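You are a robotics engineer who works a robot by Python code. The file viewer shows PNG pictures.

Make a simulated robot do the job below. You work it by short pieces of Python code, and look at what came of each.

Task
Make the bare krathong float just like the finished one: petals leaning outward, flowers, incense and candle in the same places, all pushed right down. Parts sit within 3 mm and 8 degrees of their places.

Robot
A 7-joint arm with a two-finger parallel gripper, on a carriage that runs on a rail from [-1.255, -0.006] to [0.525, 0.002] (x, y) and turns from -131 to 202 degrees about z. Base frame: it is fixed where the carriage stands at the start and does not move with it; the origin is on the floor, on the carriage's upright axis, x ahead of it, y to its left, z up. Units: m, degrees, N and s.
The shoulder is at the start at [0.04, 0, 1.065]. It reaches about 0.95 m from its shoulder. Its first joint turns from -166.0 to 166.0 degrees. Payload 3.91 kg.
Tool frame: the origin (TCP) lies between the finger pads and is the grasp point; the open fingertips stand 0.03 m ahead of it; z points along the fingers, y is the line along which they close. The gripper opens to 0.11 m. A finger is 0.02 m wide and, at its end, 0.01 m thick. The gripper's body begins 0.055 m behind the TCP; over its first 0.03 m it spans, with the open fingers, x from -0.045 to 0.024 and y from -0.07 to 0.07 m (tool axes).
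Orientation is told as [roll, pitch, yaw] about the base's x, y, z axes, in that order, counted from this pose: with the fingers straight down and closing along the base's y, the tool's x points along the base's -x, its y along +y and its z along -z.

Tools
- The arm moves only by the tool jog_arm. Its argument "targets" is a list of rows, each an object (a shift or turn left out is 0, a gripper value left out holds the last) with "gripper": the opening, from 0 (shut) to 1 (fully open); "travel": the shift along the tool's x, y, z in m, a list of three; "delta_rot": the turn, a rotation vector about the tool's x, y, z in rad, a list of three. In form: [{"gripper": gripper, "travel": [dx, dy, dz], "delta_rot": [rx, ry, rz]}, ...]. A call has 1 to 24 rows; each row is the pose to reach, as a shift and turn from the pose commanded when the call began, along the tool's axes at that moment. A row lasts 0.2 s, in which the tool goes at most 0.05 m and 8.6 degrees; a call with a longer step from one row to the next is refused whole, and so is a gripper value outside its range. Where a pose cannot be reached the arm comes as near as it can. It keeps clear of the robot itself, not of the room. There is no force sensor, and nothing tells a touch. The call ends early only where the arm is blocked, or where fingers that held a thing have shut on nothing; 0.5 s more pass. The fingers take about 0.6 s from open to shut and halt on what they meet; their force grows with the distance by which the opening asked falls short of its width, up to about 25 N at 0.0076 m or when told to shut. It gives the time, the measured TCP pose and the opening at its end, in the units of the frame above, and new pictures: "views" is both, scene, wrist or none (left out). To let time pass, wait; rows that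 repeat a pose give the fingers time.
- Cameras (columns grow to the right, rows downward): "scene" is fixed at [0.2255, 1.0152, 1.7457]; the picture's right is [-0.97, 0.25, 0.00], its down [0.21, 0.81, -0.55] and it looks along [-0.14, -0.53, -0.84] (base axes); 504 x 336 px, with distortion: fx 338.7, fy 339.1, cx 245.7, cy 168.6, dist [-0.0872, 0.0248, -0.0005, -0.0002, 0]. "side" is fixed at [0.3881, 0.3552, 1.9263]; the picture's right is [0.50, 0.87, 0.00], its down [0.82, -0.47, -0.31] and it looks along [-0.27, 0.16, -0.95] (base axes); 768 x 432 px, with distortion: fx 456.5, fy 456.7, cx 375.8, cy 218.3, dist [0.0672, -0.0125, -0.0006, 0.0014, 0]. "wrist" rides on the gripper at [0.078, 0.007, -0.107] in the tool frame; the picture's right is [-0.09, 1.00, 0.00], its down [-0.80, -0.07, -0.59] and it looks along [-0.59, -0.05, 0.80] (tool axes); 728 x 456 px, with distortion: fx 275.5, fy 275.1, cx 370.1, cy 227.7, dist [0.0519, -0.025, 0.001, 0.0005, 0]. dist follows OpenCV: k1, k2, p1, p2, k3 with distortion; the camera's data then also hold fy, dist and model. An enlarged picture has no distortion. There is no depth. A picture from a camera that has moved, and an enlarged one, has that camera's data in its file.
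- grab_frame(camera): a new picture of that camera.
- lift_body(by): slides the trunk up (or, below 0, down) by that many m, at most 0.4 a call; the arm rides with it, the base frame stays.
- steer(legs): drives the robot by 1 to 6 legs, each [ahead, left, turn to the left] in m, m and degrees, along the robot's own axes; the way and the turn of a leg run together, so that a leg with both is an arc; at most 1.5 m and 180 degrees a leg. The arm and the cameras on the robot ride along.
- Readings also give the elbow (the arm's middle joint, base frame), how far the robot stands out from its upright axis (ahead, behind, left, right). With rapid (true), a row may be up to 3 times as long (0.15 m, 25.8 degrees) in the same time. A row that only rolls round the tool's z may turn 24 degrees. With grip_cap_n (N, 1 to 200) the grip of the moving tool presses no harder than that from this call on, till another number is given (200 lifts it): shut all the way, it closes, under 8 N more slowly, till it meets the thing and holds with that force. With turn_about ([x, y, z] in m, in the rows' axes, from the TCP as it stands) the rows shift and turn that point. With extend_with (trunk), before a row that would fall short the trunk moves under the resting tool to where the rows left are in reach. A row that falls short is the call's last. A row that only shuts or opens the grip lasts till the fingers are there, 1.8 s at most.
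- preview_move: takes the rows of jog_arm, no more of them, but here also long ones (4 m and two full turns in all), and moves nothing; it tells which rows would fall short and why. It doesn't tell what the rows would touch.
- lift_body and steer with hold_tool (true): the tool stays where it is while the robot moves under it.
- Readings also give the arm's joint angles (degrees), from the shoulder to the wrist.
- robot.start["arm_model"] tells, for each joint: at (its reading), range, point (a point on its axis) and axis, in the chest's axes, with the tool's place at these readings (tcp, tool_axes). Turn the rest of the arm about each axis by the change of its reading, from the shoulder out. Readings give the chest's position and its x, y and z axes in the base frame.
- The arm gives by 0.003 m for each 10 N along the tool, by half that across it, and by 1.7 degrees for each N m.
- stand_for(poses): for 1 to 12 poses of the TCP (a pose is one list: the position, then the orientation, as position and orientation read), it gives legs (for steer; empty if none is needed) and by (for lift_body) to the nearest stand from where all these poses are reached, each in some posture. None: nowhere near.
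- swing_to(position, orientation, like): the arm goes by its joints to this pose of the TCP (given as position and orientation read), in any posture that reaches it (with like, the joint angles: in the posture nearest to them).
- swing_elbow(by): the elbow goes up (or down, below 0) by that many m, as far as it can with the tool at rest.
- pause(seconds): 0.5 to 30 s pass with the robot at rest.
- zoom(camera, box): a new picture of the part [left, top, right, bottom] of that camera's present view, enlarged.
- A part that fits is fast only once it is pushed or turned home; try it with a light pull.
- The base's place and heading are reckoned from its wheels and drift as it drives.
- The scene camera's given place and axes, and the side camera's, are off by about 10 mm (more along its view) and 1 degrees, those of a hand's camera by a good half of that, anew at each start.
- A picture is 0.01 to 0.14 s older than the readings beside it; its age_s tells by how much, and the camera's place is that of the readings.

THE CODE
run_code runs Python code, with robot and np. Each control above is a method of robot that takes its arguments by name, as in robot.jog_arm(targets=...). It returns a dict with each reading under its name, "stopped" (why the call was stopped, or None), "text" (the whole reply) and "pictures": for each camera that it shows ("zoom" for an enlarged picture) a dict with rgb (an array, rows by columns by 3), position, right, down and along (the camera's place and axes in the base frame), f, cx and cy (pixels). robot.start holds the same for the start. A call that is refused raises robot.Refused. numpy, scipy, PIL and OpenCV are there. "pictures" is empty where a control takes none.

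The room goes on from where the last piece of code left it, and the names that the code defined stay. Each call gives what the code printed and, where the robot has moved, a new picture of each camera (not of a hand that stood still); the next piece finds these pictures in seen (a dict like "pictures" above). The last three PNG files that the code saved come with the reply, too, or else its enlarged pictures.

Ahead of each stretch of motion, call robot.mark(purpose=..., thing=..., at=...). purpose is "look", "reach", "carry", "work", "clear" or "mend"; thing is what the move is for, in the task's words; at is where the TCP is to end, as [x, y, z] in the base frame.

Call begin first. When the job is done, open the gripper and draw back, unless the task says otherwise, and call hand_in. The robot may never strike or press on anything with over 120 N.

Request:
begin()

```text
The code runs in /workdir/runs/start0.
clock: 0.0
position: [0.4556, 0.09, 1.0966]
orientation: [0.0, -0.1, 0.1]
finger_gap: 0.1099
joint angles: [-23.9, 8.0, -12.8, 109.9, 2.0, 62.2, 10.3]
elbow: [0.1259, 0.0269, 1.4364]
trunk travel left (down, up): [-0.51, 0.08]
robot x, y, heading: [-0.0021, 0.0023, -0.3]
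stands out: [0.735, 1.466, 0.281, 0.209]
chest position: [0.0002, 0.0004, 1.0652]
chest axes: [[1.0, 0.0, 0.0], [0.0, 1.0, 0.0], [0.0, 0.0, 1.0]]
at 0 s; pictures: scene, wrist, side
```

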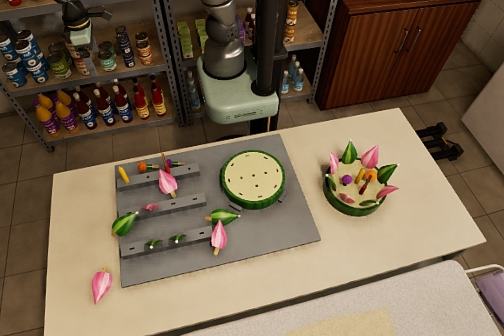

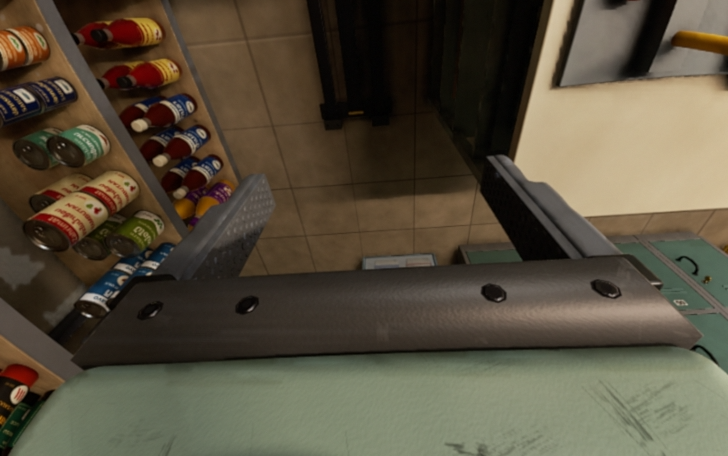

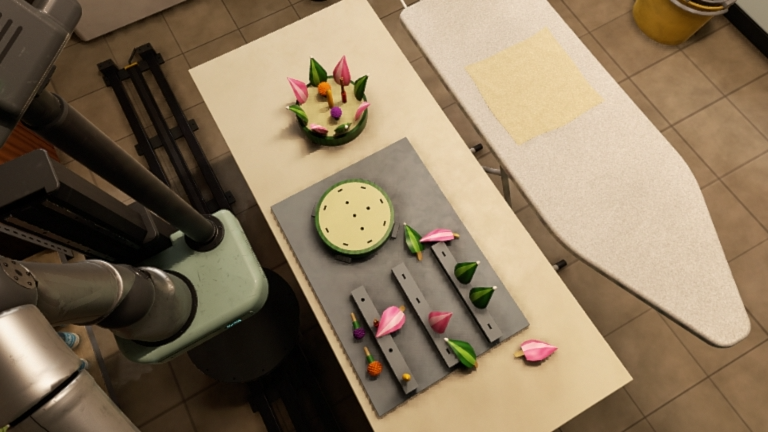

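```python
import pprint
print({k:(v if k!='pictures' else None) for k,v in robot.start.items()})
for k,p in robot.start['pictures'].items():
    print(k,{a:b for a,b in p.items() if a!='rgb'})
from PIL import Image
def Z(cam,box,name):
    r=robot.zoom(camera=cam,box=box)
    p=r['pictures']['zoom']
    Image.fromarray(p['rgb']).save(name+'.png')
    print(name,p['rgb'].shape,{a:b for a,b in p.items() if a!='rgb'})
    return p
fin_side=Z('side',[275,45,385,155],'fin_side')
fin_scene=Z('scene',[310,132,410,222],'fin_scene')
bare_side=Z('side',[300,165,410,275],'bare_side')
```

```text
{'stopped': None, 'text': 'clock: 0.0\nposition: [0.4556, 0.09, 1.0966]\norientation: [0.0, -0.1, 0.1]\nfinger_gap: 0.1099\njoint angles: [-23.9, 8.0, -12.8, 109.9, 2.0, 62.2, 10.3]\nelbow: [0.1259, 0.0269, 1.4364]\ntrunk travel left (down, up): [-0.51, 0.08]\nrobot x, y, heading: [-0.0021, 0.0023, -0.3]\nstands out: [0.735, 1.466, 0.281, 0.209]\nchest position: [0.0002, 0.0004, 1.0652]\nchest axes: [[1.0, 0.0, 0.0], [0.0, 1.0, 0.0], [0.0, 0.0, 1.0]]', 'clock': 0.0, 'position': [0.4556, 0.09, 1.0966], 'orientation': [0.0, -0.1, 0.1], 'finger_gap': 0.1099, 'joint angles': [-23.9, 8.0, -12.8, 109.9, 2.0, 62.2, 10.3], 'elbow': [0.1259, 0.0269, 1.4364], 'trunk travel left (down, up)': [-0.51, 0.08], 'robot x, y, heading': [-0.0021, 0.0023, -0.3], 'stands out': [0.735, 1.466, 0.281, 0.209], 'chest position': [0.0002, 0.0004, 1.0652], 'chest axes': [[1.0, 0.0, 0.0], [0.0, 1.0, 0.0], [0.0, 0.0, 1.0]], 'pictures': None, 'arm_model': {'at': [-23.86, 8.05, -12.78, 109.91, 2.0, 62.25, 10.26], 'range': [[-164.0, 164.0], [-84.0, 118.0], [-147.0, 147.0], [2.0, 147.0], [-164.0, 164.0], [-115.0, 115.0], [-172.0, 172.0]], 'point': [[0.04, 0.0, -0.16], [0.04, 0.0, 0.0], [0.0546, 0.0065, 0.1129], [0.1254, 0.0286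, 0.3711], [0.2428, 0.0513, 0.3509], [0.456, 0.0899, 0.2369], [0.456, 0.0899, 0.1669]], 'axis': [[0.0, 0.0, -1.0], [-0.4046, 0.9145, 0.0], [0.128, 0.0566, 0.9902], [-0.1942, 0.9805, -0.031], [0.8708, 0.1578, -0.4656], [-0.1783, 0.984, -0.0001], [0.0001, 0.0, -1.0]], 'slides': [False, False, False, False, False, False, False], 'tcp': [0.456, 0.0899, 0.0319], 'tool_axes': [[-1.0, -0.0001, -0.0001], [-0.0001, 1.0, 0.0], [0.0001, 0.0, -1.0]]}}
scene {'position': array([0.2255, 1.0152, 1.7457]), 'right': array([-0.969,  0.247,  0.   ]), 'down': array([ 0.2065,  0.8102, -0.5485]), 'along': array([-0.1355, -0.5315, -0.8361]), 'f': 338.7, 'cx': 245.7, 'cy': 168.6, 'fy': 339.1, 'dist': array([-0.0872,  0.0248, -0.0005, -0.0002,  0.    ]), 'model': 'radial', 'age_s': 0.034}
wrist {'position': array([0.3802, 0.0971, 1.2029]), 'right': array([8.87e-02, 9.96e-01, 5.00e-04]), 'down': array([ 0.801 , -0.0715,  0.5944]), 'along': array([ 0.5921, -0.0523, -0.8043]), 'f': 275.5, 'cx': 370.1, 'cy': 227.7, 'fy': 275.1, 'dist': array([ 0.0519, -0.025 ,  0.001 ,  0.0005,  0.    ]), 'model': 'radial', 'age_s': 0.033}
side {'position': array([0.3881, 0.3552, 1.9263]), 'right': array([0.4983, 0.867 , 0.    ]), 'down': array([ 0.8238, -0.4735, -0.3116]), 'along': array([-0.2702,  0.1553, -0.9502]), 'f': 456.5, 'cx': 375.8, 'cy': 218.3, 'fy': 456.7, 'dist': array([ 0.0672, -0.0125, -0.0006,  0.0014,  0.    ]), 'model': 'radial', 'age_s': 0.027}
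fin_side (435, 768, 3) {'position': array([0.3881, 0.3552, 1.9263]), 'right': array([0.4983, 0.867 , 0.    ]), 'down': array([ 0.8238, -0.4735, -0.3116]), 'along': array([-0.2702,  0.1553, -0.9502]), 'f': 1830.6, 'cx': 566.9, 'cy': 687.7, 'age_s': 0.027}
fin_scene (332, 504, 3) {'position': array([0.2255, 1.0152, 1.7457]), 'right': array([-0.969,  0.247,  0.   ]), 'down': array([ 0.2065,  0.8102, -0.5485]), 'along': array([-0.1355, -0.5315, -0.8361]), 'f': 1222.7, 'cx': -167.8, 'cy': 134.6, 'age_s': 0.034}
bare_side (435, 768, 3) {'position': array([0.3881, 0.3552, 1.9263]), 'right': array([0.4983, 0.867 , 0.    ]), 'down': array([ 0.8238, -0.4735, -0.3116]), 'along': array([-0.2702,  0.1553, -0.9502]), 'f': 1808.2, 'cx': 466.1, 'cy': 210.8, 'age_s': 0.027}
at 0 s; pictures: fin_side.png, fin_scene.png, bare_side.png
```

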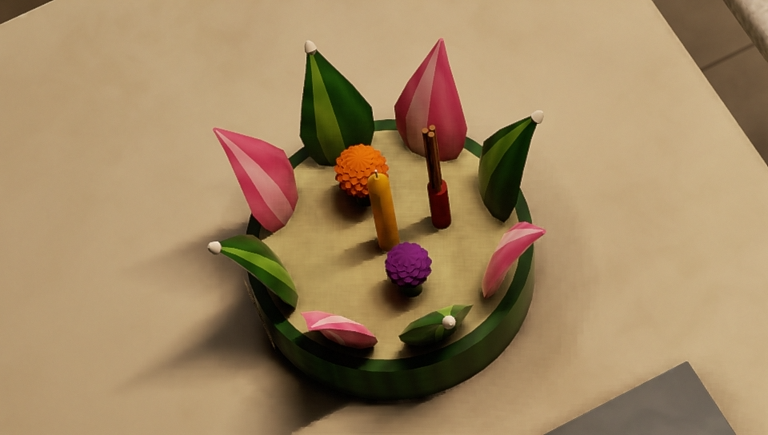

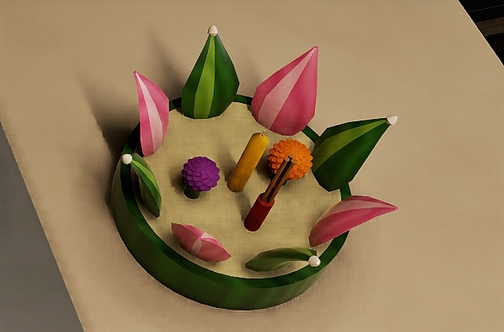

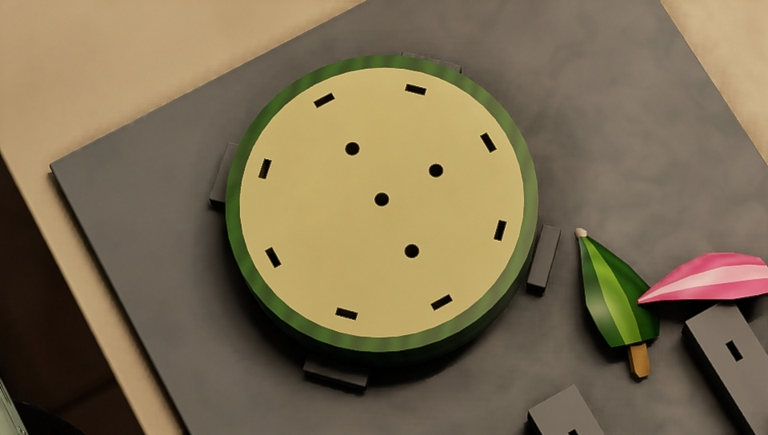

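```python
a_side=Z('side',[385,210,515,320],'a_side')
b_side=Z('side',[330,285,440,400],'b_side')
c_side=Z('side',[410,295,570,385],'c_side')
```

```text
a_side (435, 768, 3) {'position': array([0.3881, 0.3552, 1.9263]), 'right': array([0.4983, 0.867 , 0.    ]), 'down': array([ 0.8238, -0.4735, -0.3116]), 'along': array([-0.2702,  0.1553, -0.9502]), 'f': 1810.8, 'cx': 91.7, 'cy': 32.9, 'age_s': 0.027}
b_side (435, 768, 3) {'position': array([0.3881, 0.3552, 1.9263]), 'right': array([0.4983, 0.867 , 0.    ]), 'down': array([ 0.8238, -0.4735, -0.3116]), 'along': array([-0.2702,  0.1553, -0.9502]), 'f': 1751.3, 'cx': 348.9, 'cy': -255.1, 'age_s': 0.027}
c_side (435, 768, 3) {'position': array([0.3881, 0.3552, 1.9263]), 'right': array([0.4983, 0.867 , 0.    ]), 'down': array([ 0.8238, -0.4735, -0.3116]), 'along': array([-0.2702,  0.1553, -0.9502]), 'f': 2218.2, 'cx': -163.1, 'cy': -367.9, 'age_s': 0.027}
at 0 s; pictures: a_side.png, b_side.png, c_side.png
```

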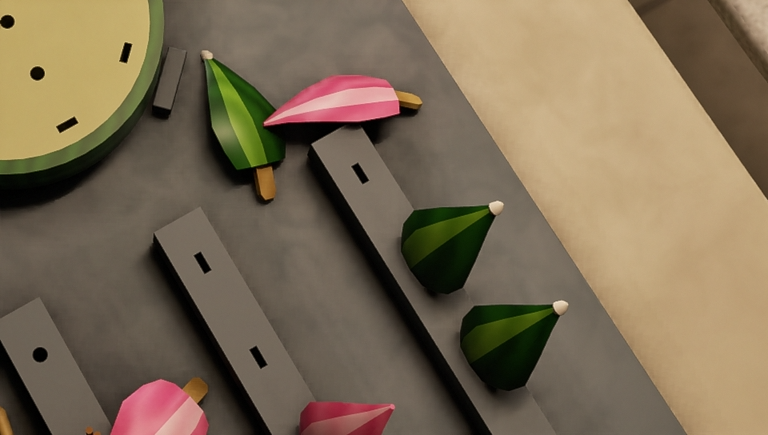

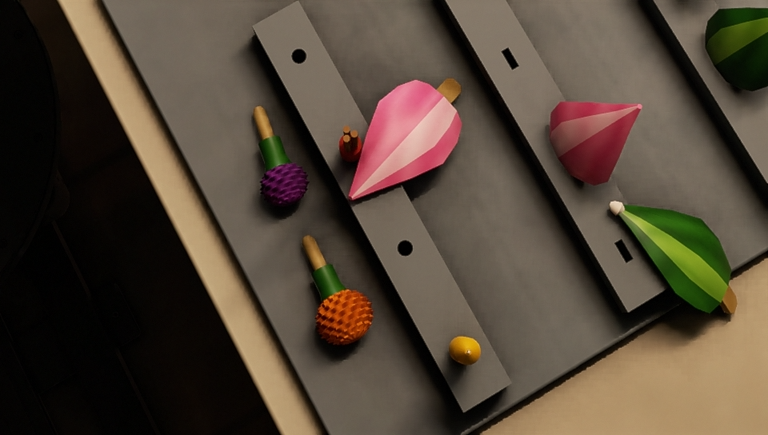

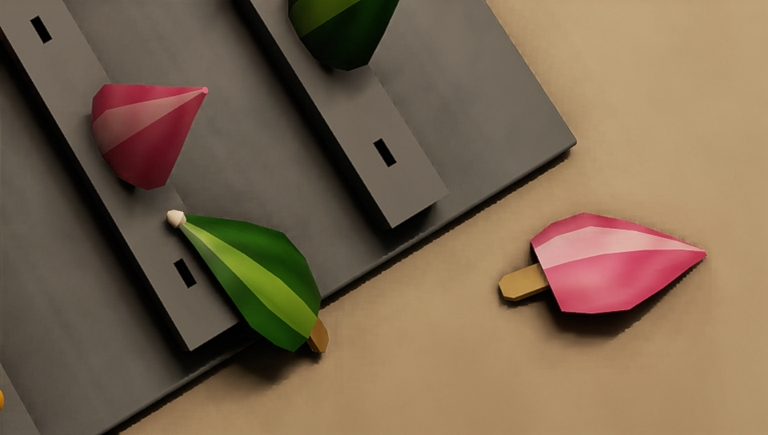

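```python
a_scene=Z('scene',[135,190,255,270],'a_scene')
b_scene=Z('scene',[105,145,205,210],'b_scene')
c_scene=Z('scene',[70,195,190,310],'c_scene')
```

```text
a_scene (332, 504, 3) {'position': array([0.2255, 1.0152, 1.7457]), 'right': array([-0.969,  0.247,  0.   ]), 'down': array([ 0.2065,  0.8102, -0.5485]), 'along': array([-0.1355, -0.5315, -0.8361]), 'f': 1375.7, 'cx': 461.6, 'cy': -87.0, 'age_s': 0.034}
b_scene (332, 504, 3) {'position': array([0.2255, 1.0152, 1.7457]), 'right': array([-0.969,  0.247,  0.   ]), 'down': array([ 0.2065,  0.8102, -0.5485]), 'along': array([-0.1355, -0.5315, -0.8361]), 'f': 1670.2, 'cx': 704.6, 'cy': 121.2, 'age_s': 0.034}
c_scene (332, 504, 3) {'position': array([0.2255, 1.0152, 1.7457]), 'right': array([-0.969,  0.247,  0.   ]), 'down': array([ 0.2065,  0.8102, -0.5485]), 'along': array([-0.1355, -0.5315, -0.8361]), 'f': 935.4, 'cx': 580.6, 'cy': -73.2, 'age_s': 0.034}
at 0 s; pictures: a_scene.png, b_scene.png, c_scene.png
```

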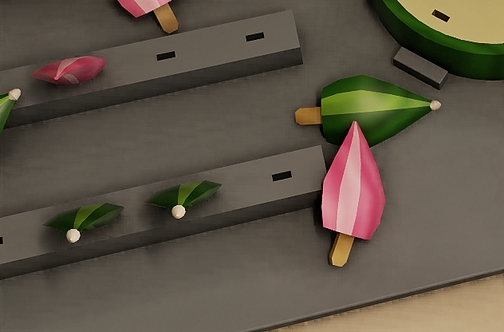

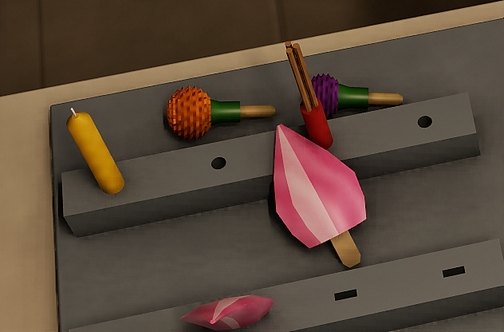

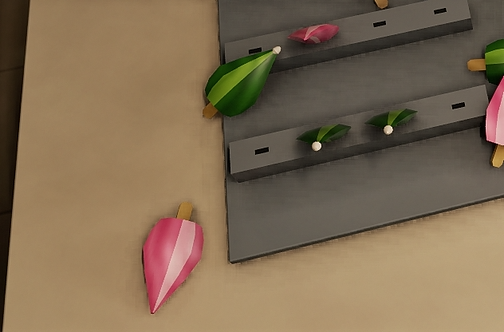

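```python
import cv2, time, pickle
from scipy.spatial.transform import Rotation as Rot
from scipy.optimize import least_squares
SZ={'scene':(504,336),'side':(768,432),'wrist':(728,456)}
F0={'scene':338.7,'side':456.5,'wrist':275.5}
def mosaic(cam,box,zf=6.0):
    W,H=SZ[cam]; w,h=W/zf,H/zf
    l,t,r,b=box
    nx=max(1,int(np.ceil((r-l-w)/(w*0.88)-1e-6))+1); ny=max(1,int(np.ceil((b-t-h)/(h*0.88)-1e-6))+1)
    xs=np.linspace(l,r-w,nx) if nx>1 else [(l+r-w)/2]; ys=np.linspace(t,b-h,ny) if ny>1 else [(t+b-h)/2]
    tiles=[]
    for y in ys:
        for x in xs:
            x=min(max(x,0),W-w); y=min(max(y,0),H-h)
            tiles.append(robot.zoom(camera=cam,box=[float(x),float(y),float(x+w),float(y+h)])['pictures']['zoom'])
    f=F0[cam]*zf
    x0=min(-p['cx']/p['f'] for p in tiles); x1=max((p['rgb'].shape[1]-p['cx'])/p['f'] for p in tiles)
    y0=min(-p['cy']/p['f'] for p in tiles); y1=max((p['rgb'].shape[0]-p['cy'])/p['f'] for p in tiles)
    cx,cy=-x0*f,-y0*f; Wm,Hm=int((x1-x0)*f),int((y1-y0)*f)
    acc=np.zeros((Hm,Wm,3),np.float32); wt=np.zeros((Hm,Wm),np.float32)
    for p in tiles:
        s=f/p['f']; M=np.array([[s,0,cx-s*p['cx']],[0,s,cy-s*p['cy']]])
        hh,ww=p['rgb'].shape[:2]
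        m=np.minimum(np.minimum(np.arange(ww),np.arange(ww)[::-1])[None,:],np.minimum(np.arange(hh),np.arange(hh)[::-1])[:,None]).astype(np.float32).clip(0,15)
        mw=cv2.warpAffine(m,M,(Wm,Hm),flags=cv2.INTER_LINEAR)
        acc+=cv2.warpAffine(p['rgb'].astype(np.float32),M,(Wm,Hm),flags=cv2.INTER_CUBIC,borderMode=cv2.BORDER_REPLICATE)*mw[...,None]; wt+=mw
    img=(acc/np.maximum(wt,1e-6)[...,None]).clip(0,255).astype(np.uint8)
    p=tiles[0]
    return dict(cam=cam,rgb=img,f=f,cx=cx,cy=cy,position=p['position'],right=p['right'],down=p['down'],along=p['along'])
t=time.time()
Ms=mosaic('side',[265,40,575,425]); Mc=mosaic('scene',[80,125,410,312])
print(time.time()-t, Ms['rgb'].shape, Mc['rgb'].shape)
Image.fromarray(Ms['rgb']).save('Ms.png'); Image.fromarray(Mc['rgb']).save('Mc.png')
```

```text
31.287883281707764 (2290, 1845, 3) (1158, 2064, 3)
at 0 s; pictures: none, as the robot has not moved
```

View /workdir/runs/start0/Ms.png

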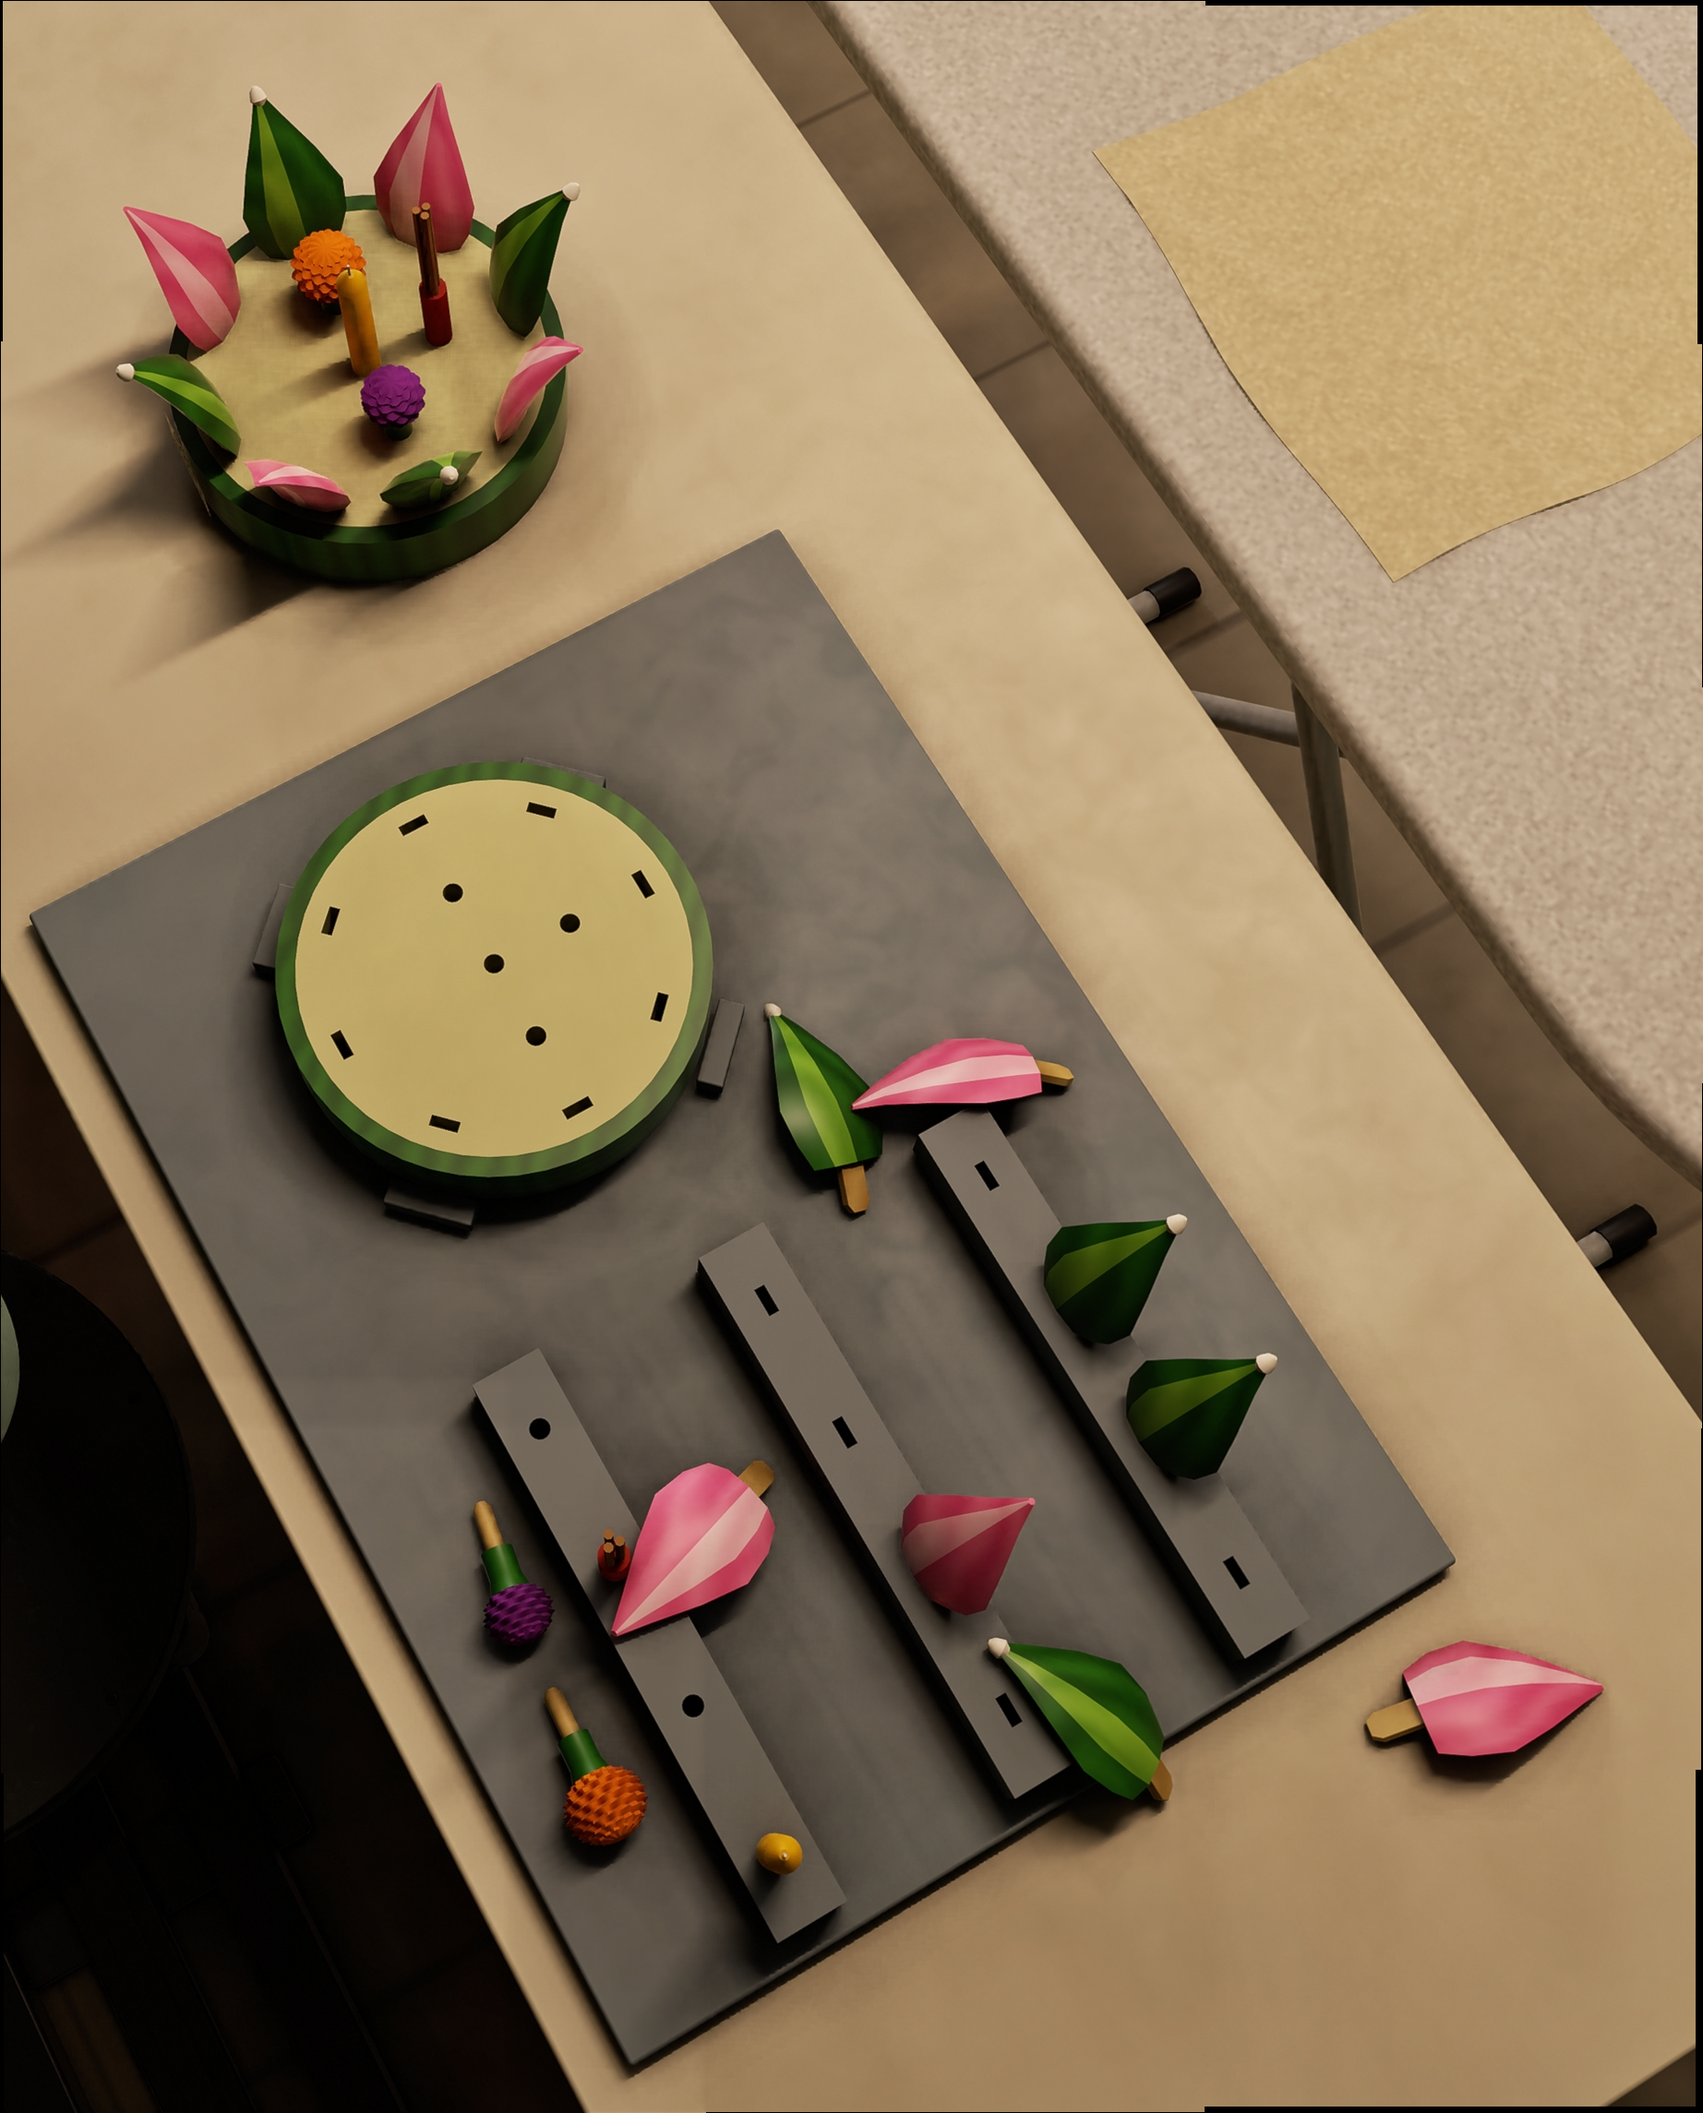

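View /workdir/runs/start0/Mc.png

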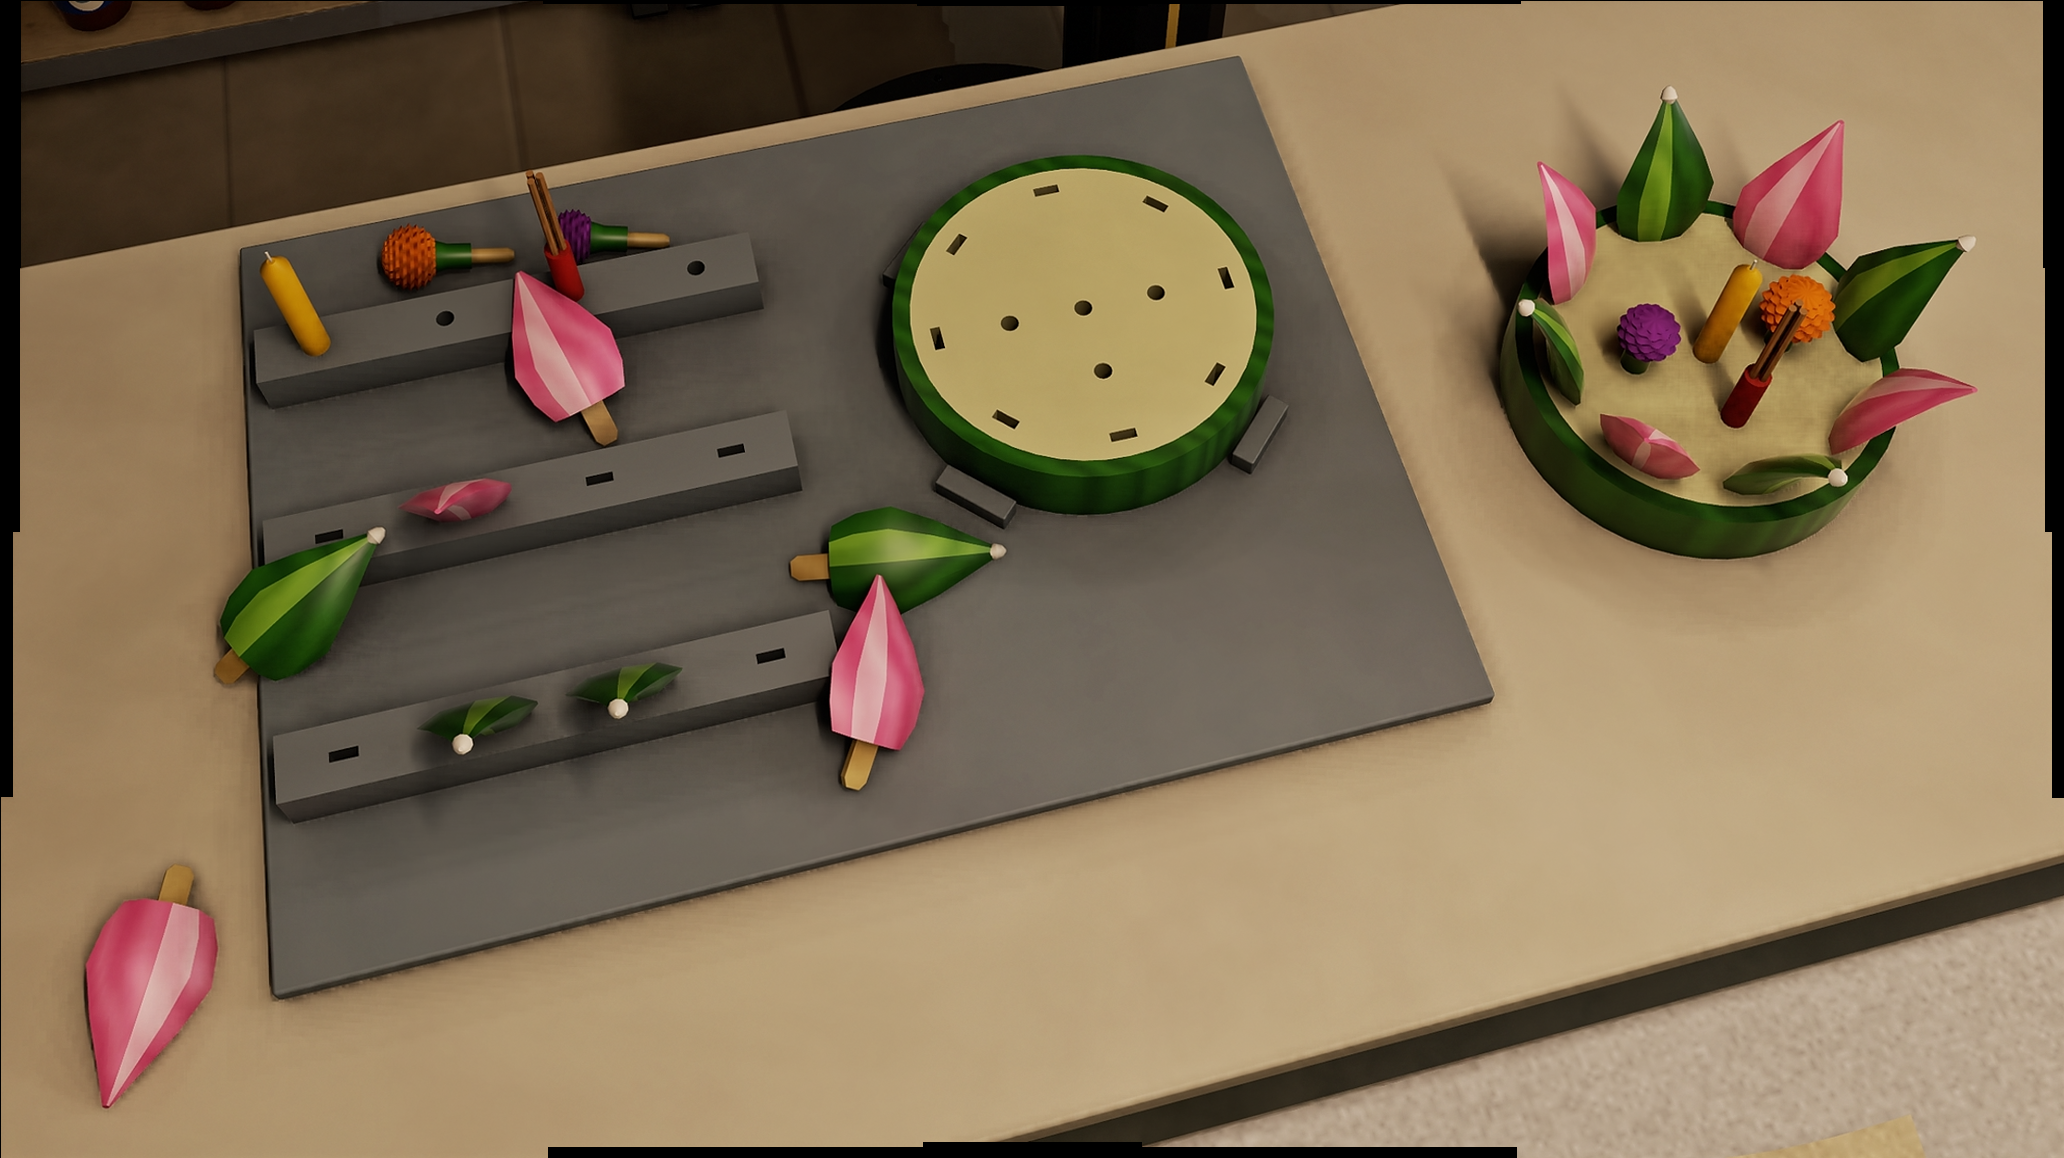

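```python
np.set_printoptions(precision=4,suppress=True,linewidth=150)
ks=1845/1736
init={'hc':((503,983),(1083,308)),'ho':((461,910),(1156,292)),'hi':((581,941),(1103,371)),'hp':((546,1056),(1010,323)),
's0':((589,1130),(937,338)),'s1':((672,1027),(1006,419)),'s2':((655,901),(1123,435)),'s3':((552,826),(1215,374)),
's4':((421,841),(1226,278)),'s5':((337,939),(1155,204)),'s6':((348,1065),(1046,190)),'s7':((453,1146),(956,244)),
'a0':((550,1457),(696,268)),'a2':((706,1739),(445,318)),'b0':((781,1326),(731,450)),'b1':((861,1461),(599,478)),'b3':((1028,1744),(329,537)),
'c0':((1006,1199),(770,656)),'c3':((1260,1604),(344,753))}
from scipy import ndimage as ndi
def blob(M,uv,R=26,frac=None):
    g=M['rgb'].astype(float).mean(2)
    u,v=int(round(uv[0])),int(round(uv[1]))
    c=g[v-R:v+R+1,u-R:u+R+1]
    s=6
    cu=cv2.resize(c,None,fx=s,fy=s,interpolation=cv2.INTER_CUBIC)
    bg=np.median(c); 
    ctr=R*s+s//2
    m=cu<bg*0.8
    lab,n=ndi.label(m); l=lab[ctr,ctr]
    inner=ndi.binary_erosion(lab==l,iterations=2*s)
    hi=np.percentile(cu[inner],90) if inner.any() else cu[ctr,ctr]
    th=(bg+hi)/2 if frac is None else bg*frac
    lab,n=ndi.label(cu<th); l=lab[ctr,ctr]
    mm=ndi.binary_fill_holes(lab==l)
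    yy,xx=np.nonzero(mm)
    pts=np.c_[(xx+.5)/s-.5+u-R,(yy+.5)/s-.5+v-R]
    return pts.mean(0),pts
def camR(M):
    R=np.c_[M['right'],M['down'],M['along']]
    U,_,Vt=np.linalg.svd(R); return U@Vt
def nrm(M,uv): 
    uv=np.asarray(uv,float); return np.stack([(uv[...,0]-M['cx'])/M['f'],(uv[...,1]-M['cy'])/M['f']],-1)
obs={'side':{},'scene':{}}; blobs={'side':{},'scene':{}}
for k,(a,b) in init.items():
    ca,pa=blob(Ms,np.array(a)*ks); cb,pb=blob(Mc,b)
    obs['side'][k]=nrm(Ms,ca); obs['scene'][k]=nrm(Mc,cb); blobs['side'][k]=pa; blobs['scene'][k]=pb
    print(k,ca/ks-a,cb-b,len(pa)//36,len(pb)//36)
CAM0={'side':(camR(Ms),Ms['position'].copy()),'scene':(camR(Mc),Mc['position'].copy())}
def tri_rays(rays):
    A=np.zeros((3,3)); b=np.zeros(3)
    for o,d in rays:
        d=d/np.linalg.norm(d); P=np.eye(3)-np.outer(d,d); A+=P; b+=P@o
    X=np.linalg.solve(A,b)
    return X,[np.linalg.norm(np.cross(X-o,d/np.linalg.norm(d))) for o,d in rays]
for k in init:
    X,e=tri_rays([(CAM0[c][1],CAM0[c][0]@np.r_[obs[c][k],1]) for c in obs]); print(k,X,np.round(e,4))
```

```text
hc [ 0.1578 -0.6772] [-0.1513 -0.4451] 350 212
ho [0.1846 0.073 ] [-0.457   0.2484] 338 207
hi [-0.4777  0.0482] [-0.3104 -0.5509] 345 224
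hp [0.0052 0.0518] [-0.633  -0.1035] 362 216
s0 [-0.569  -0.7811] [-0.0133  0.0322] 371 218
s1 [-0.1413 -0.4633] [-0.5546 -0.0135] 354 232
s2 [0.0865 0.2554] [-0.0625 -0.5647] 338 241
s3 [-0.45   -0.1831] [-0.3214 -0.2522] 328 225
s4 [ 0.0438 -0.0137] [-0.5036 -0.3754] 329 205
s5 [-0.3553 -0.2449] [ 0.0315 -0.4508] 348 187
s6 [0.3081 0.104 ] [-0.2812  0.1353] 360 190
s7 [-0.0691 -0.5006] [ 0.174  -0.0624] 374 199
a0 [-0.1553 -0.3705] [-0.4051 -0.3584] 409 198
a2 [0.1002 0.1093] [-0.2839  0.0432] 453 210
b0 [ 0.1308 -0.3914] [-0.4483  0.1796] 387 238
b1 [-0.3847 -0.7417] [0.1782 0.3339] 409 242
b3 [-0.0092 -0.6984] [-2.6949  8.3698] 451 868
c0 [-0.385  -0.4993] [ 0.263 -0.422] 369 286
c3 [ 0.0288 -0.7003] [-0.7212  0.7501] 435 310
hc [0.0615 0.487  0.8715] [0.0056 0.0056]
ho [0.0232 0.4872 0.8713] [0.0054 0.0054]
hi [0.0616 0.5252 0.8714] [0.0055 0.0055]
hp [0.0998 0.4868 0.8717] [0.0057 0.0057]
s0 [0.1371 0.4866 0.8719] [0.0059 0.0059]
s1 [0.115  0.5401 0.8715] [0.0056 0.0056]
s2 [0.0616 0.5625 0.8712] [0.0054 0.0054]
s3 [0.0081 0.5406 0.871 ] [0.0053 0.0053]
s4 [-0.0141  0.4873  0.8712] [0.0053 0.0053]
s5 [0.008  0.4339 0.8716] [0.0055 0.0055]
s6 [0.0614 0.4116 0.872 ] [0.0058 0.0058]
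s7 [0.1149 0.4334 0.8721] [0.0059 0.0059]
a0 [0.2479 0.4058 0.8592] [0.0065 0.0065]
a2 [0.3769 0.4052 0.8598] [0.0071 0.0071]
b0 [0.2484 0.5165 0.8584] [0.0064 0.0064]
b1 [0.3129 0.5162 0.8587] [0.0066 0.0066]
b3 [0.4436 0.517  0.8541] [0.0085 0.0085]
c0 [0.2487 0.6275 0.8579] [0.0061 0.0061]
c3 [0.4428 0.6268 0.8589] [0.007 0.007]
at 0 s; pictures: none, as the robot has not moved
```

```python
g0=Z('scene',[45,0,129,56],'g0'); g1=Z('scene',[45,30,129,86],'g1')
Mw0=mosaic('wrist',[0,0,728,456],zf=2.0)
Image.fromarray(Mw0['rgb']).save('Mw0.png')
```

```text
g0 (332, 504, 3) {'position': array([0.2255, 1.0152, 1.7457]), 'right': array([-0.969,  0.247,  0.   ]), 'down': array([ 0.2065,  0.8102, -0.5485]), 'along': array([-0.1355, -0.5315, -0.8361]), 'f': 1819.3, 'cx': 1135.9, 'cy': 947.3, 'age_s': 0.034}
g1 (332, 504, 3) {'position': array([0.2255, 1.0152, 1.7457]), 'right': array([-0.969,  0.247,  0.   ]), 'down': array([ 0.2065,  0.8102, -0.5485]), 'along': array([-0.1355, -0.5315, -0.8361]), 'f': 1858.7, 'cx': 1150.8, 'cy': 790.9, 'age_s': 0.034}
at 0 s; pictures: g0.png, g1.png, Mw0.png
```

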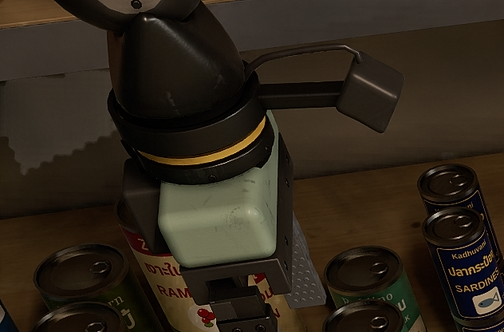

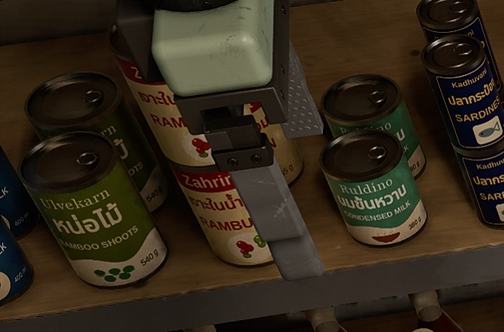

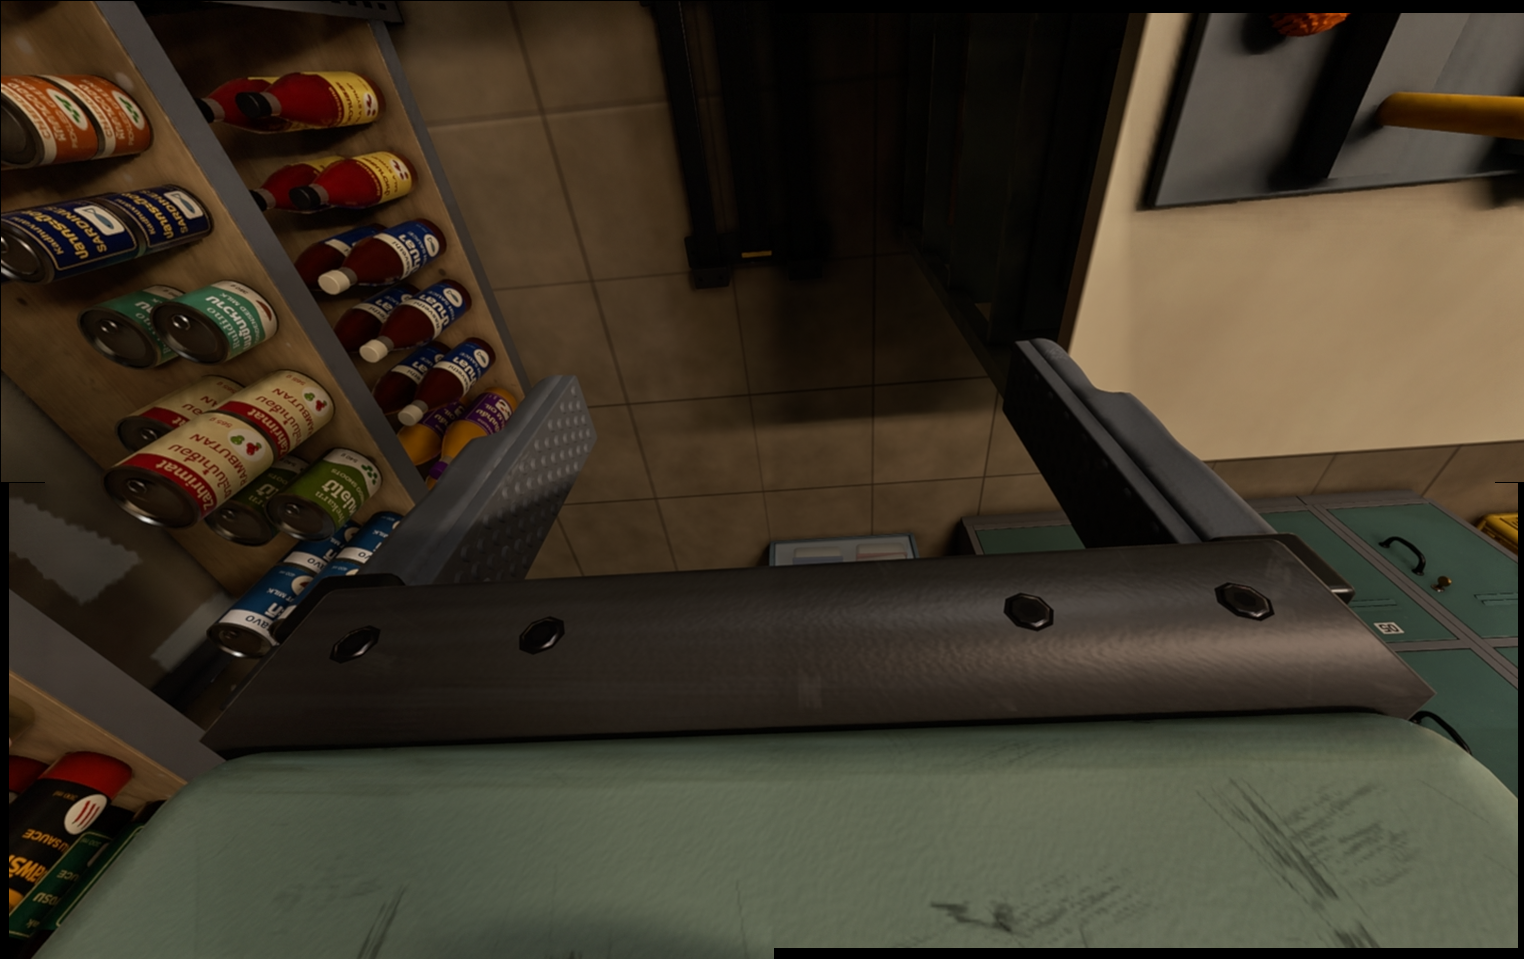

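```python
from PIL import ImageDraw
del obs['scene']['b3']
def crop(M,c,half,s=4,name=None,grid=20,gain=1.0,gamma=0.8,pts=None,lines=None):
    hx,hy=(half,half) if np.isscalar(half) else half
    x0,y0=int(round(c[0]-hx)),int(round(c[1]-hy))
    A=np.array([[s,0,-x0*s],[0,s,-y0*s]],float)   # crop px = (mosaic px - origin)*s
    im=cv2.warpAffine(M['rgb'],A,(int(2*hx*s),int(2*hy*s)),flags=cv2.INTER_CUBIC)
    im=(255*np.clip(gain*(im/255.)**gamma,0,1)).astype(np.uint8)
    I=Image.fromarray(im); d=ImageDraw.Draw(I)
    if lines is not None:
        for L in lines:
            col=(0,255,255)
            if isinstance(L,tuple): L,col=L
            q=(np.asarray(L)-[x0,y0])*s; d.line([tuple(x) for x in q],fill=col,width=1)
    if pts is not None:
        for p in pts:
            q=(np.asarray(p)-[x0,y0])*s; d.line([q[0]-4,q[1],q[0]+4,q[1]],fill=(0,255,255)); d.line([q[0],q[1]-4,q[0],q[1]+4],fill=(0,255,255))
    d.text((3,3),f'o=({x0},{y0}) s={s}',fill=(255,255,255))
    if name: I.save(name+'.png')
    return I
def hcat(ims,name):
    W=sum(i.width for i in ims); H=max(i.height for i in ims); o=Image.new('RGB',(W,H)); x=0
    for i in ims: o.paste(i,(x,0)); x+=i.width
    if name: o.save(name+'.png')
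    return o
def vcat(ims,name):
    W=max(i.width for i in ims); H=sum(i.height for i in ims); o=Image.new('RGB',(W,H)); y=0
    for i in ims: o.paste(i,(0,y)); y+=i.height
    if name: o.save(name+'.png')
    return o
keys=[k for k in init if k in obs['scene']]
def unpack(x):
    C={}
    for i,c in enumerate(['side','scene']):
        C[c]=(Rot.from_rotvec(x[6*i:6*i+3]).as_matrix()@CAM0[c][0],CAM0[c][1]+x[6*i+3:6*i+6])
    zf,zr=x[12:14]
    P={k:np.r_[x[14+2*i:16+2*i],zf if k[0] in 'hs' else zr] for i,k in enumerate(keys)}
    return C,P
def pj(C,X):
    q=(np.asarray(X)-C[1])@C[0]; return q[...,:2]/q[...,2:]
def res(x):
    C,P=unpack(x); r=[]
    for c,M in (('side',Ms),('scene',Mc)):
        for k in keys: r+=list((pj(C[c],P[k])-obs[c][k])*M['f']/0.3)
    for i in range(2): r+=list(x[6*i:6*i+3]/0.01)+list(x[6*i+3:6*i+6]/0.008)
    return np.array(r)
x0=np.r_[np.zeros(12),0.871,0.859,np.concatenate([tri_rays([(CAM0[c][1],CAM0[c][0]@np.r_[obs[c][k],1]) for c in obs])[0][:2] for k in keys])]
s=least_squares(res,x0); CAM,PT=unpack(s.x)
print(s.x[:14],np.sqrt(np.mean(s.fun[:-12]**2))*0.3)
for k in keys: print(k,PT[k],np.linalg.norm(PT[k]-PT['hc']))
crop(Ms,np.array([1512,1735])*ks,(145,90),5,'p1'); crop(Mc,(150,985),(95,135),5,'p2')
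```

```text
[-0.0067  0.0036  0.0013  0.0028  0.0023  0.0054 -0.007   0.0103 -0.0048 -0.0028 -0.0023 -0.0054  0.8722  0.8584] 0.0474121075271848
hc [0.0529 0.4816 0.8722] 0.0
ho [0.0145 0.4818 0.8722] 0.03838166458272776
hi [0.0531 0.52   0.8722] 0.03837485442920069
hp [0.0913 0.4814 0.8722] 0.03841086328507135
s0 [0.1287 0.4811 0.8722] 0.07581869704895387
s1 [0.1067 0.5349 0.8722] 0.07575897877871862
s2 [0.0533 0.5574 0.8722] 0.07578203110299961
s3 [-0.0003  0.5355  0.8722] 0.07574800985037149
s4 [-0.0229  0.4821  0.8722] 0.0757366907285361
s5 [-0.001   0.4284  0.8722] 0.07575396211947744
s6 [0.0524 0.4058 0.8722] 0.0758010018981481
s7 [0.1062 0.4277 0.8722] 0.07582442096843563
a0 [0.2394 0.3996 0.8584] 0.20424556219389203
a2 [0.3687 0.3988 0.8584] 0.32682355300394234
b0 [0.2401 0.5108 0.8584] 0.19001826042587414
b1 [0.3048 0.5104 0.8584] 0.25392494841809055
c0 [0.2408 0.622  0.8584] 0.23496998194338387
c3 [0.4348 0.6208 0.8584] 0.4067490131695222
at 0 s; pictures: p1.png, p2.png
```

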